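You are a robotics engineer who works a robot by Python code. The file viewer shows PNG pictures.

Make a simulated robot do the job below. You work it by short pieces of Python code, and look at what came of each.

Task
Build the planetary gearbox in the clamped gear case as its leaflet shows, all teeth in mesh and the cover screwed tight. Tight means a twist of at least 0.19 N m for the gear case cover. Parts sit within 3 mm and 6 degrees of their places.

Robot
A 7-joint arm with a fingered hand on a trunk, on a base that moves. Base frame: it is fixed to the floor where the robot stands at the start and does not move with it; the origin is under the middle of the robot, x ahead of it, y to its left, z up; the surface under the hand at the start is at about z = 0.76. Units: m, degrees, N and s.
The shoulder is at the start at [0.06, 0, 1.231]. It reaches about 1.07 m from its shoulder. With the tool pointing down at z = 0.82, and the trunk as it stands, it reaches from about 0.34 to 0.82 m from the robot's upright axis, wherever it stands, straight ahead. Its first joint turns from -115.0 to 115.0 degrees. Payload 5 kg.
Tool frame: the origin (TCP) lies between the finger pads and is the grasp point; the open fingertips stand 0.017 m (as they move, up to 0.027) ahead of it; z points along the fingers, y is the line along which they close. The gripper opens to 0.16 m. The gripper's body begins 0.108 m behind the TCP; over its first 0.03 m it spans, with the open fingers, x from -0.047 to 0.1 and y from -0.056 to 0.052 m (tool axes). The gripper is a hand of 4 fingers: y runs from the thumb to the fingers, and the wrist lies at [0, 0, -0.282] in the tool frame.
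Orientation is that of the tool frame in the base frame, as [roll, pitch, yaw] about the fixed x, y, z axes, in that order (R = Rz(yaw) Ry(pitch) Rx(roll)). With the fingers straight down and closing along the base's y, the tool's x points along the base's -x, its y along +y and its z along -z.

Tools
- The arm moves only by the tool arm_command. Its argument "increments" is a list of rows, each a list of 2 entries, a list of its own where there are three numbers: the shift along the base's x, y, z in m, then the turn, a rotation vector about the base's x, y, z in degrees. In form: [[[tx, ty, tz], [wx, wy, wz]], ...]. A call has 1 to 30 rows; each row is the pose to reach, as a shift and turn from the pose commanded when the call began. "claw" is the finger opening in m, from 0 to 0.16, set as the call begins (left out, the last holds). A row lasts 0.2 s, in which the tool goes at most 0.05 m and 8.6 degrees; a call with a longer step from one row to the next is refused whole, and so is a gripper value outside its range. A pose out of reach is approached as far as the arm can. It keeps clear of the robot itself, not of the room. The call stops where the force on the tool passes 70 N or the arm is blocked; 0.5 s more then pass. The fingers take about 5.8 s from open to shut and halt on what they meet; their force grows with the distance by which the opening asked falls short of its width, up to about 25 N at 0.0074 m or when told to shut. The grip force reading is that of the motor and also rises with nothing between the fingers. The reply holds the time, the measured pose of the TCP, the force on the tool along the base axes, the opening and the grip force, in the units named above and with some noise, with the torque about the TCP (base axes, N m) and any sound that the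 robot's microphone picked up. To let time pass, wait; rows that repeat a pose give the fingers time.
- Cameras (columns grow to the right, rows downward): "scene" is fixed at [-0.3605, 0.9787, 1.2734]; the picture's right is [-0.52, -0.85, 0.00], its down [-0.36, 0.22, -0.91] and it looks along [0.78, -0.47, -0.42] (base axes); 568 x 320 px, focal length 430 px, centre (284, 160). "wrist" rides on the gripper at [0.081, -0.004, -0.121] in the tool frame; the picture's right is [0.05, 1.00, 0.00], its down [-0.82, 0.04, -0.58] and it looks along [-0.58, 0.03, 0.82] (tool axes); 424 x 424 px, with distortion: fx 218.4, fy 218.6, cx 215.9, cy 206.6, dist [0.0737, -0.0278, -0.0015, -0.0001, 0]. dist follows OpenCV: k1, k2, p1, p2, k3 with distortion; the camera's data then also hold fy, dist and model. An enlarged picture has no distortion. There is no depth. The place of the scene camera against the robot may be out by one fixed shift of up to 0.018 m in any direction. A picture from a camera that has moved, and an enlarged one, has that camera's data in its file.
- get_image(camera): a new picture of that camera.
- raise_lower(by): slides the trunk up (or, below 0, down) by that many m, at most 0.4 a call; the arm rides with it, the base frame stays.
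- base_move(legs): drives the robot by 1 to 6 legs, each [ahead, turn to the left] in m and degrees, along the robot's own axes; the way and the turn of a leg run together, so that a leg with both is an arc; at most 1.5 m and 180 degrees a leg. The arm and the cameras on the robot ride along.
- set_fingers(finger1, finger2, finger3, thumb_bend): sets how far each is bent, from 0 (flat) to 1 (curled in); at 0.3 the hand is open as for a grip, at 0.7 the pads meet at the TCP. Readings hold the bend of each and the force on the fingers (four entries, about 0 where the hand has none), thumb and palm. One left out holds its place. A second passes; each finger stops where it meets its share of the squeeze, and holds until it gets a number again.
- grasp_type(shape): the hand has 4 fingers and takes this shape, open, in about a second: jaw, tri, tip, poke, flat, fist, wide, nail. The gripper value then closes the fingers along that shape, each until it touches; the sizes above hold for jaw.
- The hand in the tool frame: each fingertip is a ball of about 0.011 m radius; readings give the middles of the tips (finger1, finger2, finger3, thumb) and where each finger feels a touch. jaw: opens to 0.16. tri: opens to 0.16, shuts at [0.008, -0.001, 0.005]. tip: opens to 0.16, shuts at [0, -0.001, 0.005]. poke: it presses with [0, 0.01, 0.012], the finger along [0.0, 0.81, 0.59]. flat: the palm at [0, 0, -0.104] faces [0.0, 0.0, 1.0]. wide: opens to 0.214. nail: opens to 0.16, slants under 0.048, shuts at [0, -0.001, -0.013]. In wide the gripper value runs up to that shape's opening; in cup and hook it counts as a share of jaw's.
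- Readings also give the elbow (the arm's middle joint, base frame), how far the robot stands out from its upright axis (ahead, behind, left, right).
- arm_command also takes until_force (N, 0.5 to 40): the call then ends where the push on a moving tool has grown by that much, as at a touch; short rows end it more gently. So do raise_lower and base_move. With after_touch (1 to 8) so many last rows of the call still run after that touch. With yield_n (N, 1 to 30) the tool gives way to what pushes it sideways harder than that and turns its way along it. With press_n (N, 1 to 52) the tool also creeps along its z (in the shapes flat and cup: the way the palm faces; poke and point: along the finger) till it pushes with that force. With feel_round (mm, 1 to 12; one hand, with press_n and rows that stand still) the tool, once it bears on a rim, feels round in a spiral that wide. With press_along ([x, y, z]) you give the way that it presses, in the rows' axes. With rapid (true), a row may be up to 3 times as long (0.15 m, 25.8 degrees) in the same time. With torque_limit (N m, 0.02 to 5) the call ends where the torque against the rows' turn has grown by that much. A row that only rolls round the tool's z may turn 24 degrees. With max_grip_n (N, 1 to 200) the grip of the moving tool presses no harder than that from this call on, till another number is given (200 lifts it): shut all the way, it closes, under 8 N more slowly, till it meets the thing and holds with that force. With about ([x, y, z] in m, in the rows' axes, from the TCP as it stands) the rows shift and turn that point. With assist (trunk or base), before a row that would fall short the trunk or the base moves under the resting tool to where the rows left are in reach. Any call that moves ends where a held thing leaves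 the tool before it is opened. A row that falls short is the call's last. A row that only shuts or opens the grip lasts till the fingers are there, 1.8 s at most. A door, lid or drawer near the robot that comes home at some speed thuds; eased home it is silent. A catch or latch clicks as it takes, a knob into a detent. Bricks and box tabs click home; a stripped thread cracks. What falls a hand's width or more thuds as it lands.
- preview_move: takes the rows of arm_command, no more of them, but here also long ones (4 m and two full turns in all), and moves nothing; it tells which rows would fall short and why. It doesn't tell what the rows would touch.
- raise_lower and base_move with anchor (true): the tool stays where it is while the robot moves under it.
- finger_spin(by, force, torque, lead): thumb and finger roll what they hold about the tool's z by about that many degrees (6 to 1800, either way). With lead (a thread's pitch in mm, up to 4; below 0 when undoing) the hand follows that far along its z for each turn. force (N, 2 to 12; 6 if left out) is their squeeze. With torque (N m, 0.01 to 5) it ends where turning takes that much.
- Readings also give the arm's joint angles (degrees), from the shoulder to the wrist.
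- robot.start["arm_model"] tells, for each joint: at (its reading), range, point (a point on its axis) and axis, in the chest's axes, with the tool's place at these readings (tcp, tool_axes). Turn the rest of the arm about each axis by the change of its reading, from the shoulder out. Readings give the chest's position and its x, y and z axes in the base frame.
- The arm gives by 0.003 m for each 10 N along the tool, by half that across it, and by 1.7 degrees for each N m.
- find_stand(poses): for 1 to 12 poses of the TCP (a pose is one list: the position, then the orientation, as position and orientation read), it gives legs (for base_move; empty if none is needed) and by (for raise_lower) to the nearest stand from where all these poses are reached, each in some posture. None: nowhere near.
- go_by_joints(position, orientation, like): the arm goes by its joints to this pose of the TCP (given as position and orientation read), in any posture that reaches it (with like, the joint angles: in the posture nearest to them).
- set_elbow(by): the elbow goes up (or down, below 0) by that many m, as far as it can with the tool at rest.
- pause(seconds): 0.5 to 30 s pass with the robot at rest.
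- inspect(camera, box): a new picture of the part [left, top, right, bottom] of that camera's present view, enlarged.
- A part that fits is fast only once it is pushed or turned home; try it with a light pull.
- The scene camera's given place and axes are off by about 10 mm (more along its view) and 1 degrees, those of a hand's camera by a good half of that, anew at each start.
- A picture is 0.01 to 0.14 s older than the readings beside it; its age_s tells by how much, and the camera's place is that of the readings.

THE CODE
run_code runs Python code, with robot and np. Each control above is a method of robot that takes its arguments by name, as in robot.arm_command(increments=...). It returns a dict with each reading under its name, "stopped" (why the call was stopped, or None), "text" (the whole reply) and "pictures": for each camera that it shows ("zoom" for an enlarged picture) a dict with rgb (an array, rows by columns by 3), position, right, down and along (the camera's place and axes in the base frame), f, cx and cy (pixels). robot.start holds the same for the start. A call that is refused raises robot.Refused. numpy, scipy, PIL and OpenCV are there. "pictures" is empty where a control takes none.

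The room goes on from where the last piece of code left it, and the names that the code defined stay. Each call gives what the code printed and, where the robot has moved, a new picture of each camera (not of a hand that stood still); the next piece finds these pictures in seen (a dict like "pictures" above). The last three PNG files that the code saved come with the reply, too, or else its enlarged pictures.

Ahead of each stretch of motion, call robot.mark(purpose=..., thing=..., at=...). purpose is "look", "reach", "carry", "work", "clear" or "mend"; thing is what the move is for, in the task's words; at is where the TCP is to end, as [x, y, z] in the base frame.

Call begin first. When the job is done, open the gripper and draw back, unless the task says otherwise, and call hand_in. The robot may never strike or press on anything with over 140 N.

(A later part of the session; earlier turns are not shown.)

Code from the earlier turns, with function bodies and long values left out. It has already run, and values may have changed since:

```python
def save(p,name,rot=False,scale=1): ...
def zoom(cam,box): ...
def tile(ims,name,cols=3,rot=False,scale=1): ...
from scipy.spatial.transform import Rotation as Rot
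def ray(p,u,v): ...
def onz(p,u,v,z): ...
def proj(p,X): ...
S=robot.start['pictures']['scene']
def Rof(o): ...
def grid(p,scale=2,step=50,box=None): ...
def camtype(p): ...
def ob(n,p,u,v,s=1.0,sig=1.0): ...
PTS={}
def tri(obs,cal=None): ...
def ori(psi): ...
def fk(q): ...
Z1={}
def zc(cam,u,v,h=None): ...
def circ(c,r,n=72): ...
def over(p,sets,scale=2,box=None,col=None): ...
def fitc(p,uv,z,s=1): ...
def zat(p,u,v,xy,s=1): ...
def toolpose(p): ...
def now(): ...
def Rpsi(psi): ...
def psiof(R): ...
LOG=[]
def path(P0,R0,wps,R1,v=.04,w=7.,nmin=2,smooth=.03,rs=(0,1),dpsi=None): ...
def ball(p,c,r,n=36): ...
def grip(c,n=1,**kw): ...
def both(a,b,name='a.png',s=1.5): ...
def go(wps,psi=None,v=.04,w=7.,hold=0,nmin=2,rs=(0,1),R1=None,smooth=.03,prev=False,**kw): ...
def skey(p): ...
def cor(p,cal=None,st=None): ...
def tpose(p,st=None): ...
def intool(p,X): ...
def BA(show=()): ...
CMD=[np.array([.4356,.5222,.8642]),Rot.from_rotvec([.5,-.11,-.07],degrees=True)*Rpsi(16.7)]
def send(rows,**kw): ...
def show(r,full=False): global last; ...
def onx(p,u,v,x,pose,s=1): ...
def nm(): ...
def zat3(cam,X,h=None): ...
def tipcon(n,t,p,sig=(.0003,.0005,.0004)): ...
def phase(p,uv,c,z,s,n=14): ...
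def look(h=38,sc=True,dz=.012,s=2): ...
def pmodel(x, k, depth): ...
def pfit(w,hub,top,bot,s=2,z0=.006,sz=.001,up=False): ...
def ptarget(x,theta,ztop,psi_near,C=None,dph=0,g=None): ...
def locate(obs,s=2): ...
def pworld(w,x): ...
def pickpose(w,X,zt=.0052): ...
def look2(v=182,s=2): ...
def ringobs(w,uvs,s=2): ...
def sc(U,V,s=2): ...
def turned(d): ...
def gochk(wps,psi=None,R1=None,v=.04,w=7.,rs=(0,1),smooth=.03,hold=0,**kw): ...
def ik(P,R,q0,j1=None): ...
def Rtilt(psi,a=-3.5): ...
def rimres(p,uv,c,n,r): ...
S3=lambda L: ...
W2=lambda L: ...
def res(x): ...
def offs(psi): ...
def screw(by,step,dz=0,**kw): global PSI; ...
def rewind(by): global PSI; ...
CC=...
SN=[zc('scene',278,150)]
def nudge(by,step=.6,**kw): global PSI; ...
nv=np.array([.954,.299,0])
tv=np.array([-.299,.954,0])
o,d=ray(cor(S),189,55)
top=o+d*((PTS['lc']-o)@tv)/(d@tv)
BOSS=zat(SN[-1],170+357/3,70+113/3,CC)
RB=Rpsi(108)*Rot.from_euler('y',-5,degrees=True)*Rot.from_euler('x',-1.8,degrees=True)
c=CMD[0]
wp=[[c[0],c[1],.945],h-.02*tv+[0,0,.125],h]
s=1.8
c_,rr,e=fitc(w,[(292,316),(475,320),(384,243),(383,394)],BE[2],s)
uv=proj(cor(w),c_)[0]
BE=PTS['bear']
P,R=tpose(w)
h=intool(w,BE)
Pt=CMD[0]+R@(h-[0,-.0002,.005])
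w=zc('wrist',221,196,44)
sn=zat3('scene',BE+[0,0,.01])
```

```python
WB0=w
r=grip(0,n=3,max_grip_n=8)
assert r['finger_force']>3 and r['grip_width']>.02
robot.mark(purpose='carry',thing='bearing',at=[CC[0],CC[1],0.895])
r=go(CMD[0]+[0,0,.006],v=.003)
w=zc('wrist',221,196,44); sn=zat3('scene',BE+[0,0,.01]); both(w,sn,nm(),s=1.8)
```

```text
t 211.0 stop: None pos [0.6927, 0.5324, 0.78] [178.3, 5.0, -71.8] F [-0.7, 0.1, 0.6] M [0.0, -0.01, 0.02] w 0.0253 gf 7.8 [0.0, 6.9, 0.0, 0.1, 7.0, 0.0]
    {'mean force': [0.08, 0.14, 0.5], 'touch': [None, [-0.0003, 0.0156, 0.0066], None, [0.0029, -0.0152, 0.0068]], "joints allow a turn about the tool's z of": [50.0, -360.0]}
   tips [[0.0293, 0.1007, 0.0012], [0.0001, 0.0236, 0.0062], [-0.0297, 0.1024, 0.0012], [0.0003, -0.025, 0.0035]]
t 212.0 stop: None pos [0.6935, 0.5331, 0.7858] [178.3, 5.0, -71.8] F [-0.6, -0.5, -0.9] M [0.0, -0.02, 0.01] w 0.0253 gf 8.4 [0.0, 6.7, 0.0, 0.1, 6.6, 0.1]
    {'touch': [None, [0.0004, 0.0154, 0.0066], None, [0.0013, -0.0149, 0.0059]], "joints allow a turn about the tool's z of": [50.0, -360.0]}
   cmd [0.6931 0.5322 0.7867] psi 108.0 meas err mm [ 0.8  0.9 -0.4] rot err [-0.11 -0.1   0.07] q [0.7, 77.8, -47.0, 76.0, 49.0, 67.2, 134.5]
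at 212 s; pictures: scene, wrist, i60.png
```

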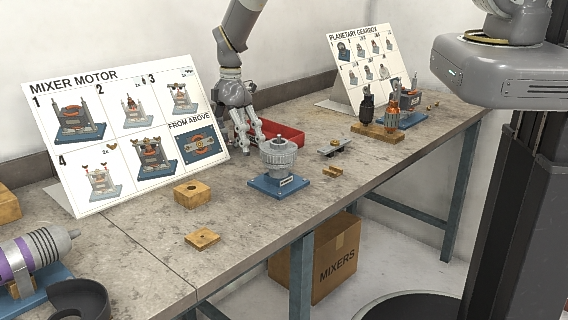

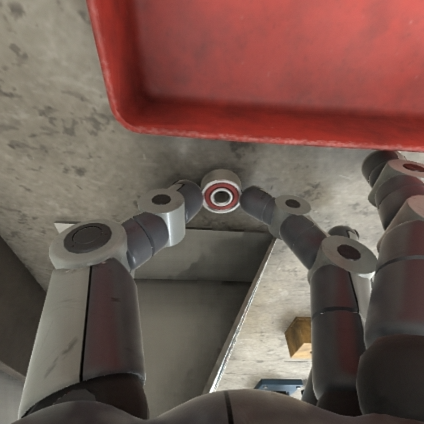

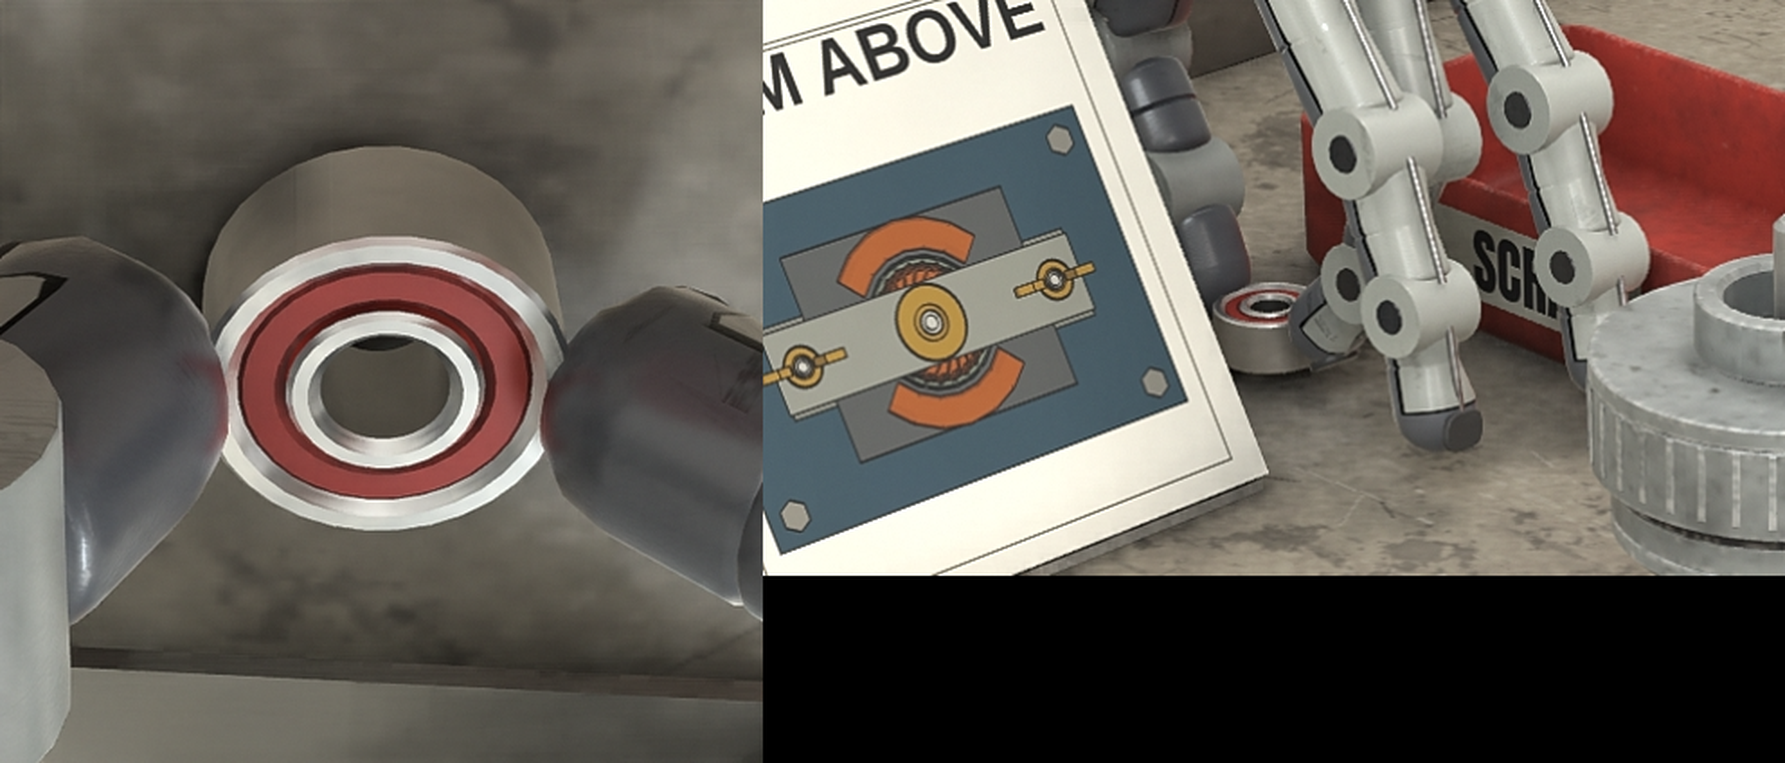

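```python
c=CMD[0]; q=np.array([.4340,.5220,0])
r=gochk([c-.012*tv+[0,0,.155],[q[0],q[1],.948],[q[0],q[1],.9205]],R1=turned(12),v=.03,smooth=.04,rs=(.4,.95),hold=1)
w=zc('wrist',221,180,62); sn=zc('scene',278,138); both(w,sn['rgb'][:,134:434],nm(),s=2.4)
```

```text
t 215.8 stop: None pos [0.4339, 0.5213, 0.9193] [178.1, 4.6, -59.8] F [-0.5, 0.7, -1.1] M [0.05, -0.04, 0.01] w 0.0253 gf 7.7 [0.1, 6.8, 0.0, 0.0, 6.6, 0.1]
    {'touch': [None, [0.0002, 0.0145, 0.0061], None, [0.0008, -0.0149, 0.0068]], "joints allow a turn about the tool's z of": [90.0, -360.0]}
   cmd [0.434  0.522  0.9205] psi 120.0 meas err mm [ 0.3  0.1 -0.9] rot err [-0.16 -0.15  0.09] q [-32.6, 45.9, -53.1, 125.1, 50.4, 53.2, 125.9]
at 216 s; pictures: scene, wrist, i61.png
```

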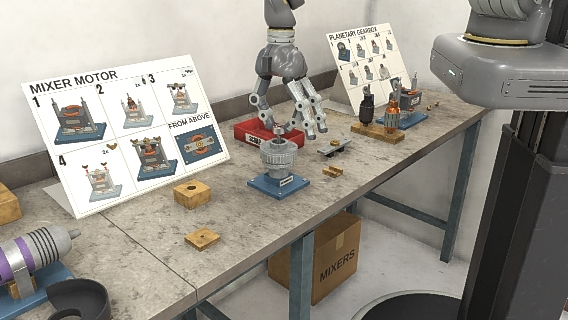

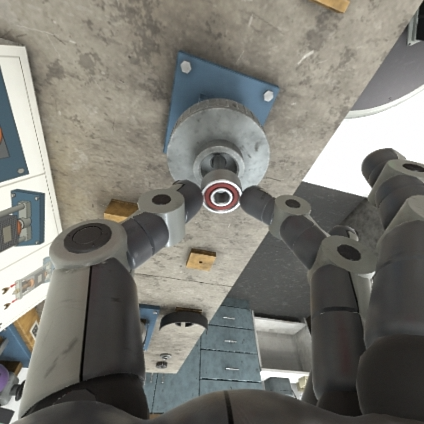

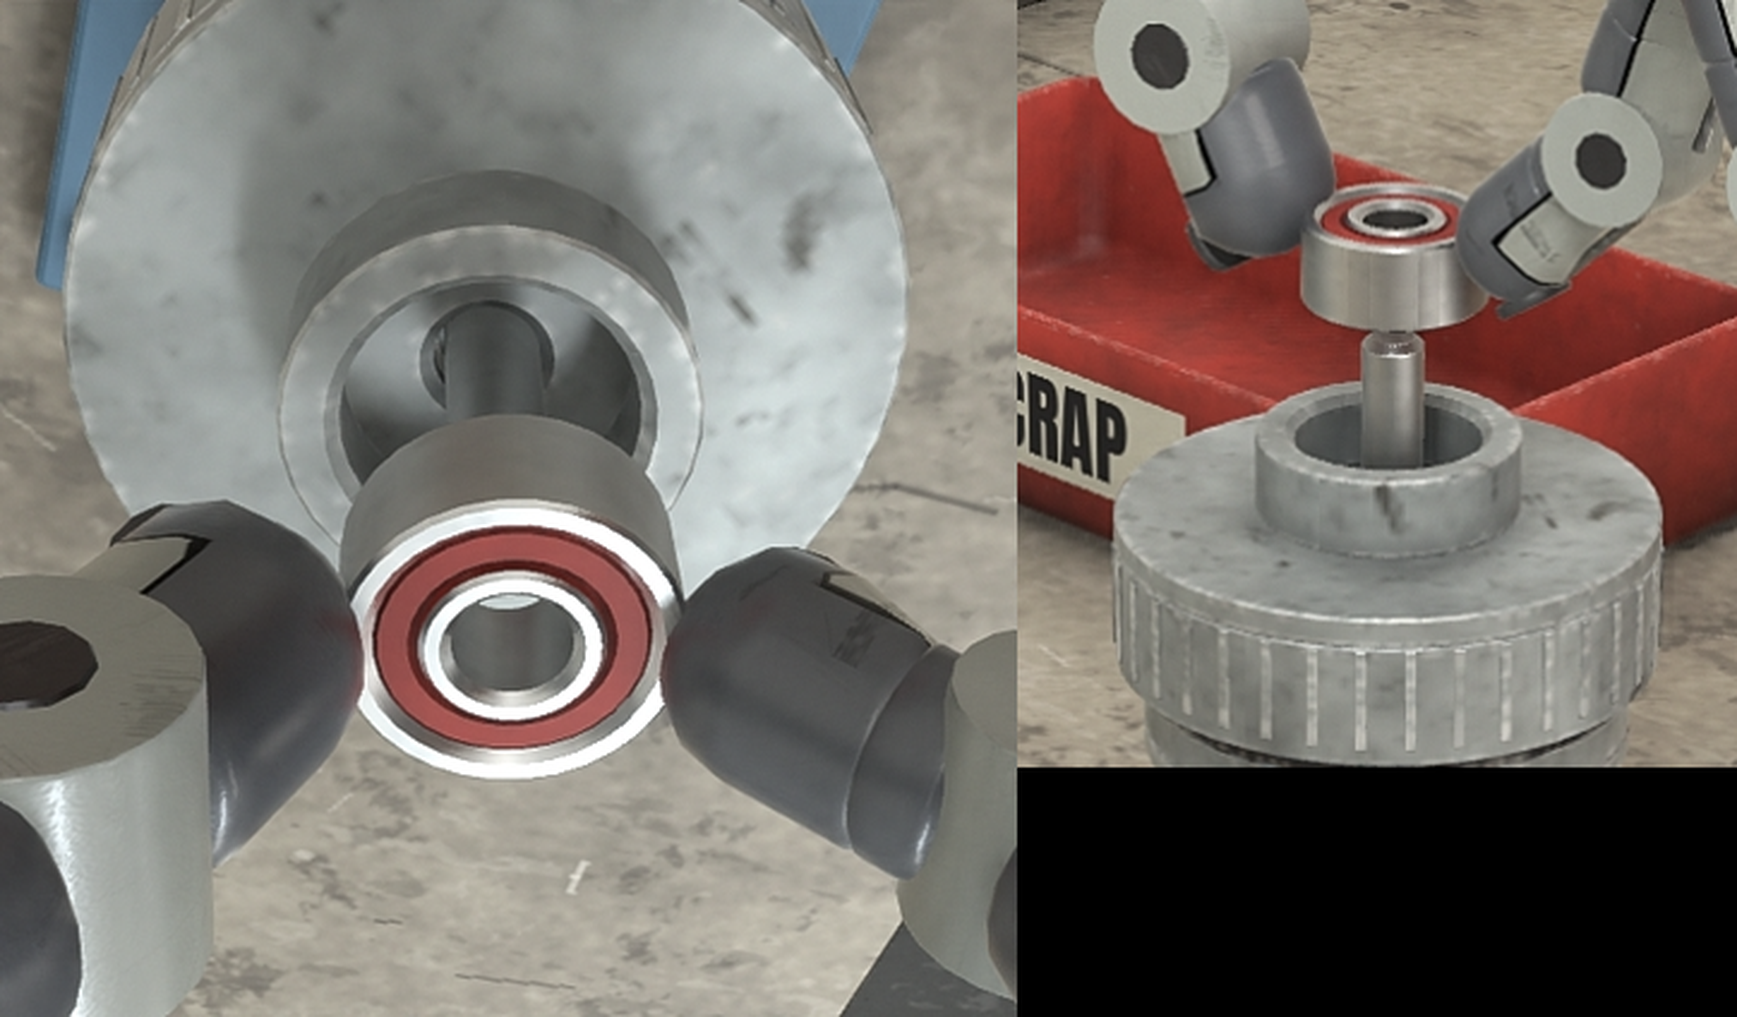

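```python
s=2.4
bc,rr,e=fitc(w,[(278,425),(495,225),(703,430),(335,290),(650,295)],.8777,s)
uvb=proj(cor(w),bc)[0]
Bs=tri([(w,*uvb),(sn,*sc(1389,431,s))]); Br=tri([(w,513/s,646/s),(sn,*sc(1396,215,s))])
print(bc,rr,Bs,Br,tpose(w)[0], onz(cor(w),513/s,646/s,tpose(w)[0][2]-.0055))
d=(Bs-Br)[:2]+[-.0002,-.0002]; print(d*1e3); assert np.linalg.norm(d)<.003
c=CMD[0]+np.r_[d,0]
zend=CMD[0][2]-(Br[2]-Bs[2])+.010; print(zend)
r=go([c+[0,0,-.002],[c[0],c[1],zend]],v=.003,smooth=.001,until_force=2)
w=zc('wrist',221,190,62); sn=zc('scene',278,138); both(w,sn['rgb'][:,134:434],nm(),s=2)
```

```text
[0.4351 0.5232 0.8777] 0.02113004456423757 [0.435  0.523  0.8778] [0.435  0.5217 0.9147] [0.4348 0.5229 0.9199] [0.4349 0.522  0.9144]
[-0.1931  1.0496]
0.8935744837314598
t 218.3 stop: None pos [0.4341, 0.5231, 0.8927] [178.1, 4.8, -59.8] F [-0.2, -0.4, -0.5] M [-0.02, 0.05, 0.02] w 0.0253 gf 7.9 [0.0, 7.5, 0.0, 0.0, 6.4, 0.0]
    {'touch': [None, [0.0, 0.0158, 0.0077], None, [0.0015, -0.0147, 0.0059]], "joints allow a turn about the tool's z of": [60.0, -360.0]}
   cmd [0.4338 0.523  0.8936] psi 120.0 meas err mm [-0.1 -0.1  0.2] rot err [-0.22 -0.03 -0.1 ] q [-30.5, 48.8, -50.0, 124.4, 54.9, 51.4, 123.6]
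at 218 s; pictures: scene, wrist, i62.png
```

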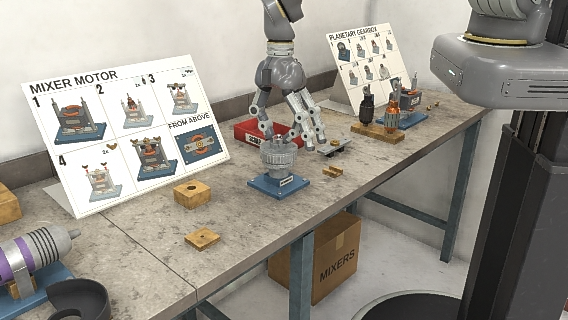

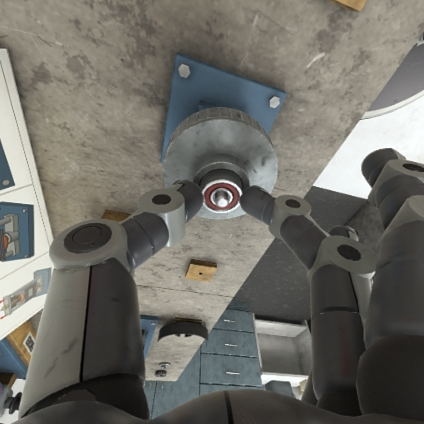

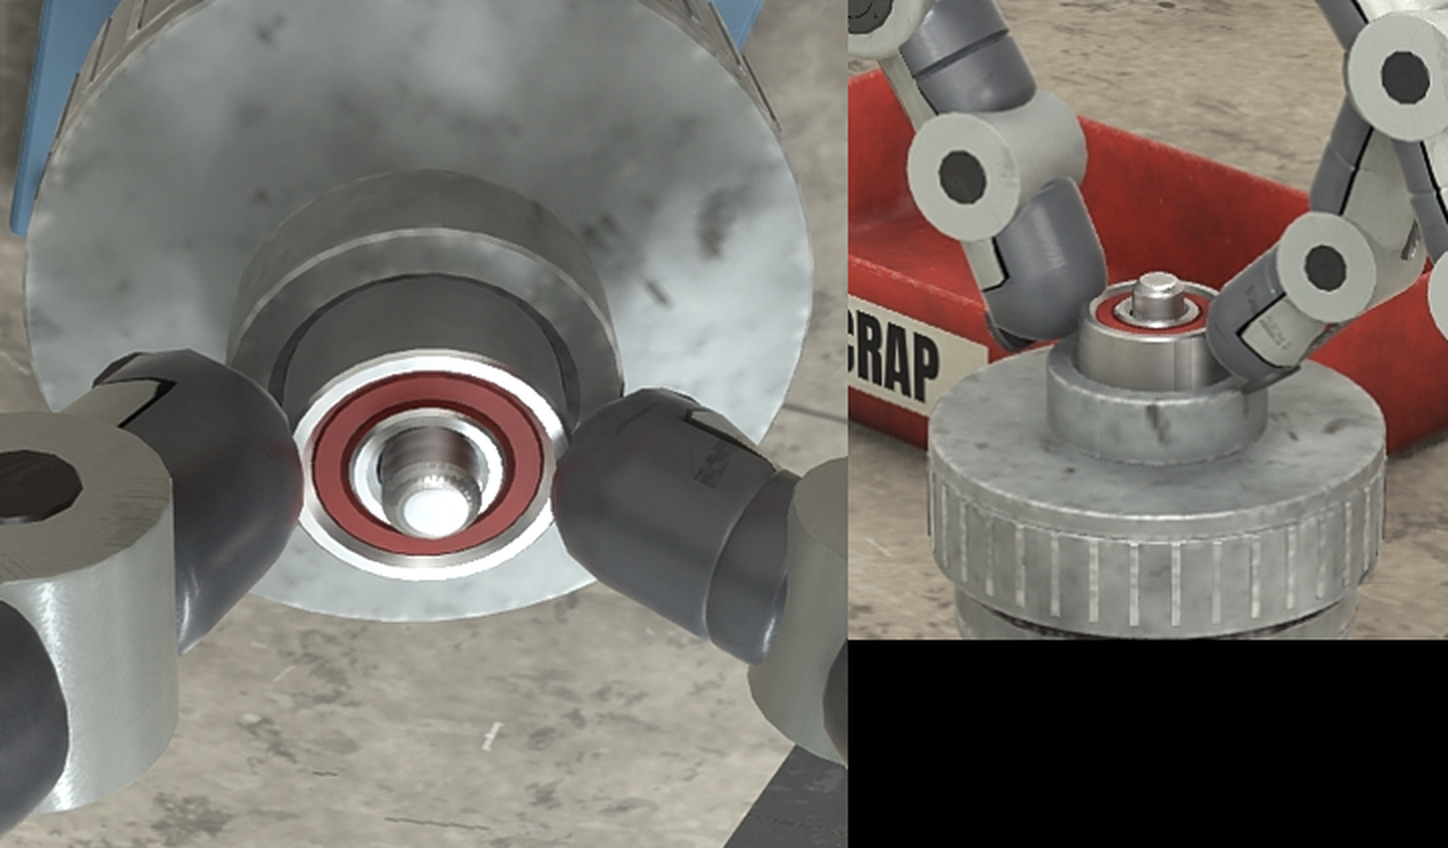

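```python
robot.mark(purpose='clear',thing='bearing',at=CMD[0].tolist())
r=grip(.036)
w=zc('wrist',221,190,50); sn=zc('scene',278,138); both(w,sn['rgb'][:,134:434],nm(),s=2.4)
```

```text
t 219.6 stop: None pos [0.4341, 0.5232, 0.8926] [178.2, 4.8, -59.8] F [-0.2, -0.8, 0.7] M [0.01, -0.03, -0.01] w 0.0345 gf 0.0 [0.0, 0.1, 0.0, 0.0, 0.0, 0.0]
    {'mean force': [0.03, -0.18, -0.04], "joints allow a turn about the tool's z of": [60.0, -360.0]}
   tips [[0.0299, 0.123, -0.0127], [-0.0012, 0.0276, 0.0057], [-0.029, 0.1225, -0.0129], [-0.0001, -0.0299, 0.0041]]
at 220 s; pictures: scene, wrist, i63.png
```

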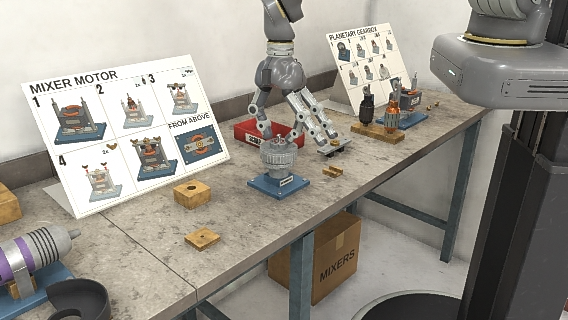

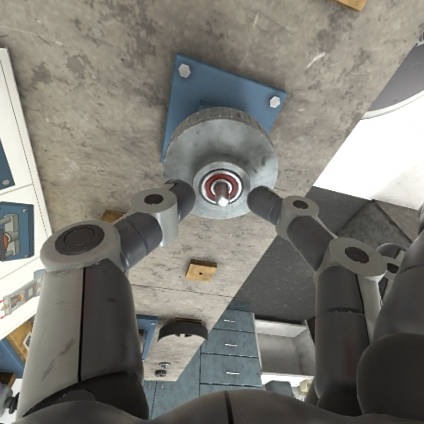

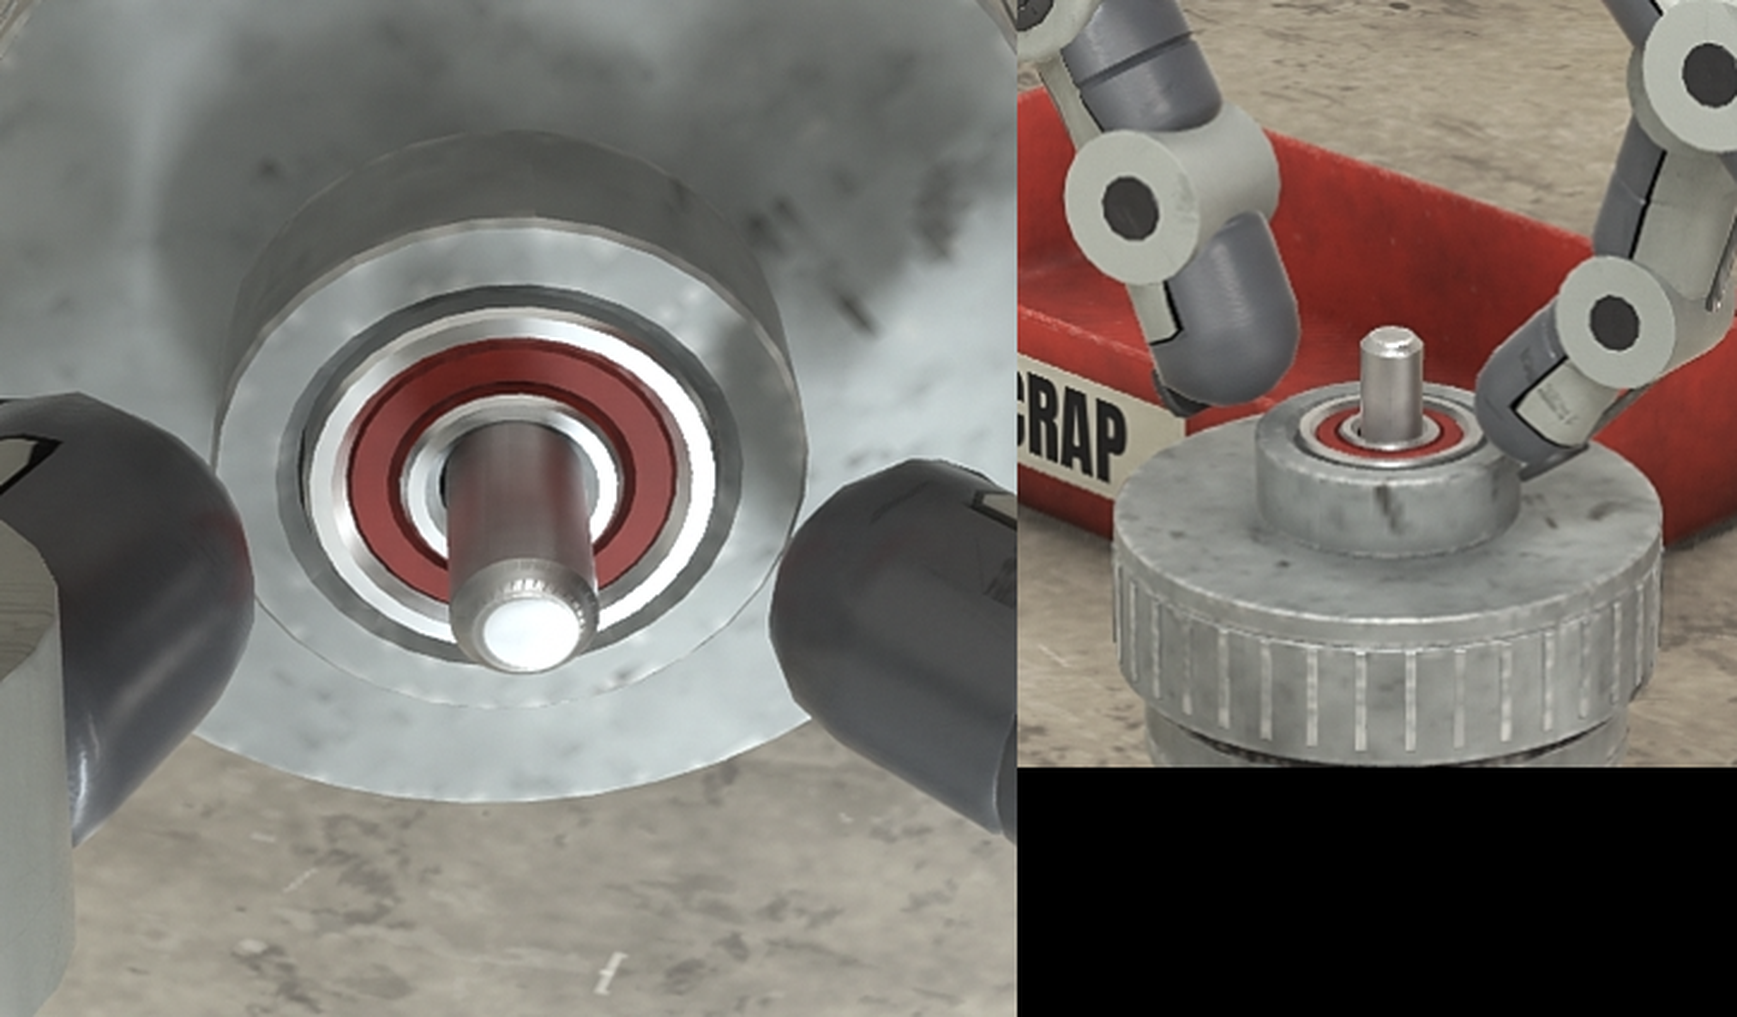

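```python
c=CMD[0]
robot.mark(purpose='clear',thing='planetary gearbox',at=[0.44,0.47,1.06])
r=gochk([[c[0],c[1],.97],[.44,.47,1.06]],R1=Rpsi(120),v=.025,smooth=.04,rs=(.3,1),claw=.11)
fin=robot.get_image(camera='scene')['pictures']['scene']
tile([S,fin],nm(),cols=1,scale=2)
w=zat3('wrist',np.r_[CC[:2],.87],45); sn=zc('scene',278,158); both(w,sn,nm(),s=1.6)
print([l['text'] for l in LOG if any(k in l['text'].lower() for k in ('sound','thud','crack','click','heard'))])
```

```text
t 222.0 stop: None pos [0.4408, 0.4688, 1.0609] [179.8, 0.1, -59.8] F [-0.2, 0.3, 1.0] M [0.02, -0.01, 0.01] w 0.108 gf 0.1 [0.1, 0.0, 0.1, 0.0, 0.1, 0.0]
    {"joints allow a turn about the tool's z of": [120.0, -350.0]}
   cmd [0.44 0.47 1.06] psi 120.0 meas err mm [ 1.6 -0.7  0.4] rot err [0.07 0.1  0.15] q [-51.4, 31.2, -78.7, 128.4, 23.4, 61.3, 137.2]
[]
at 222 s; pictures: scene, wrist, i64.png, i65.png
```

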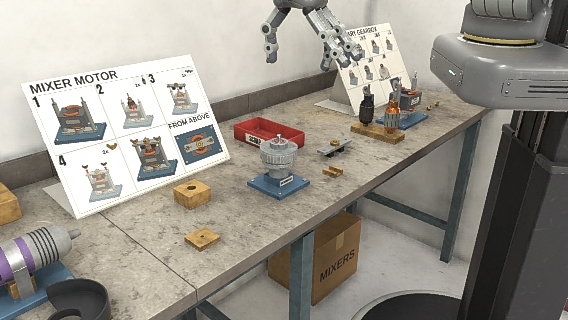

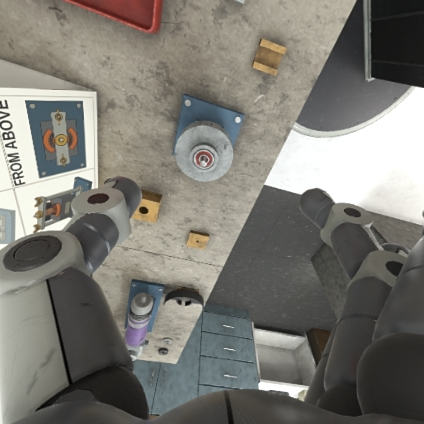

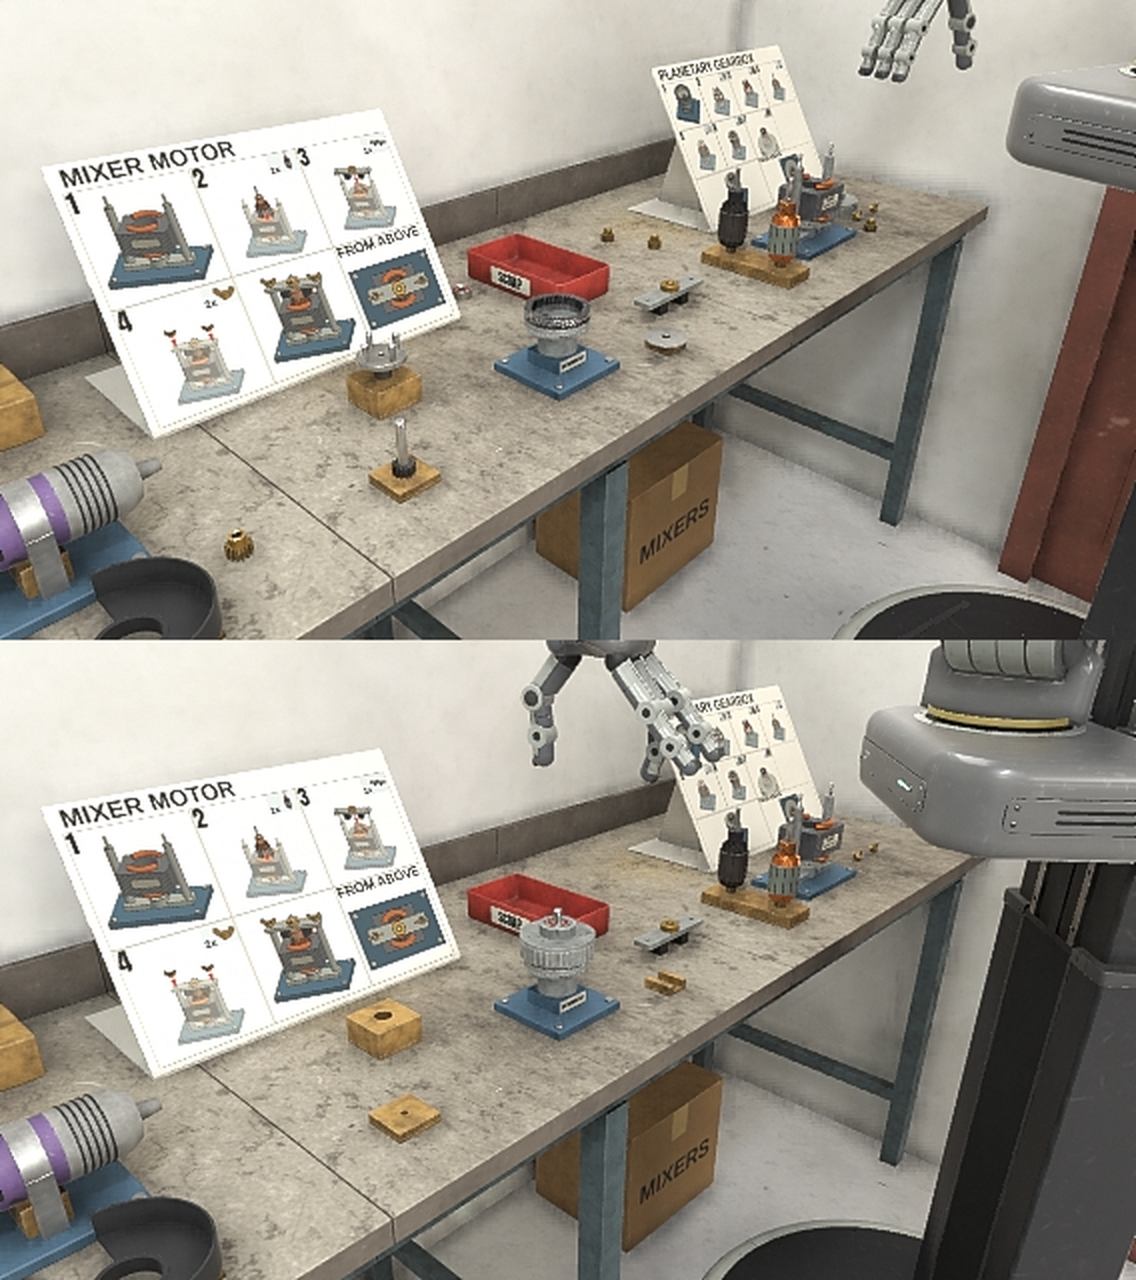

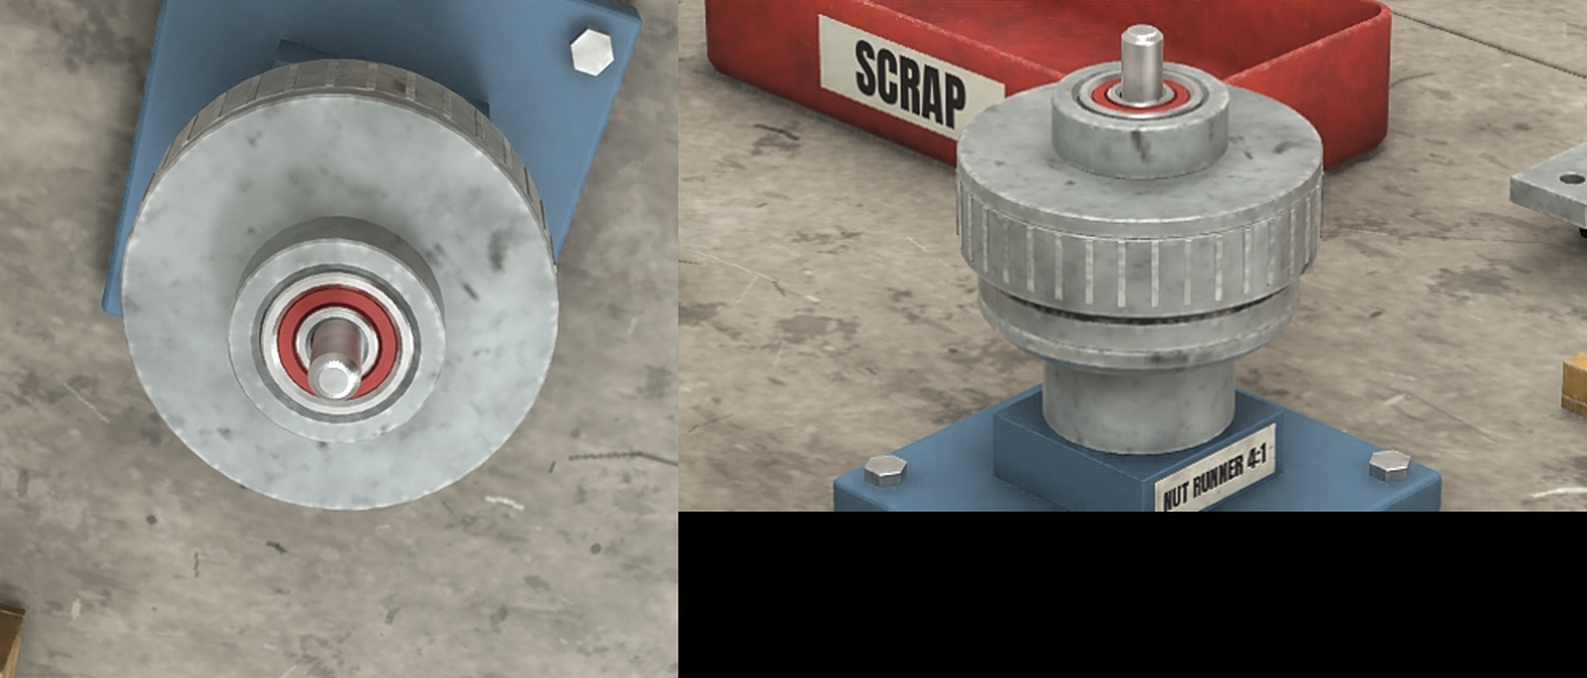

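Request:
hand_in()

```text
Handed in.
```

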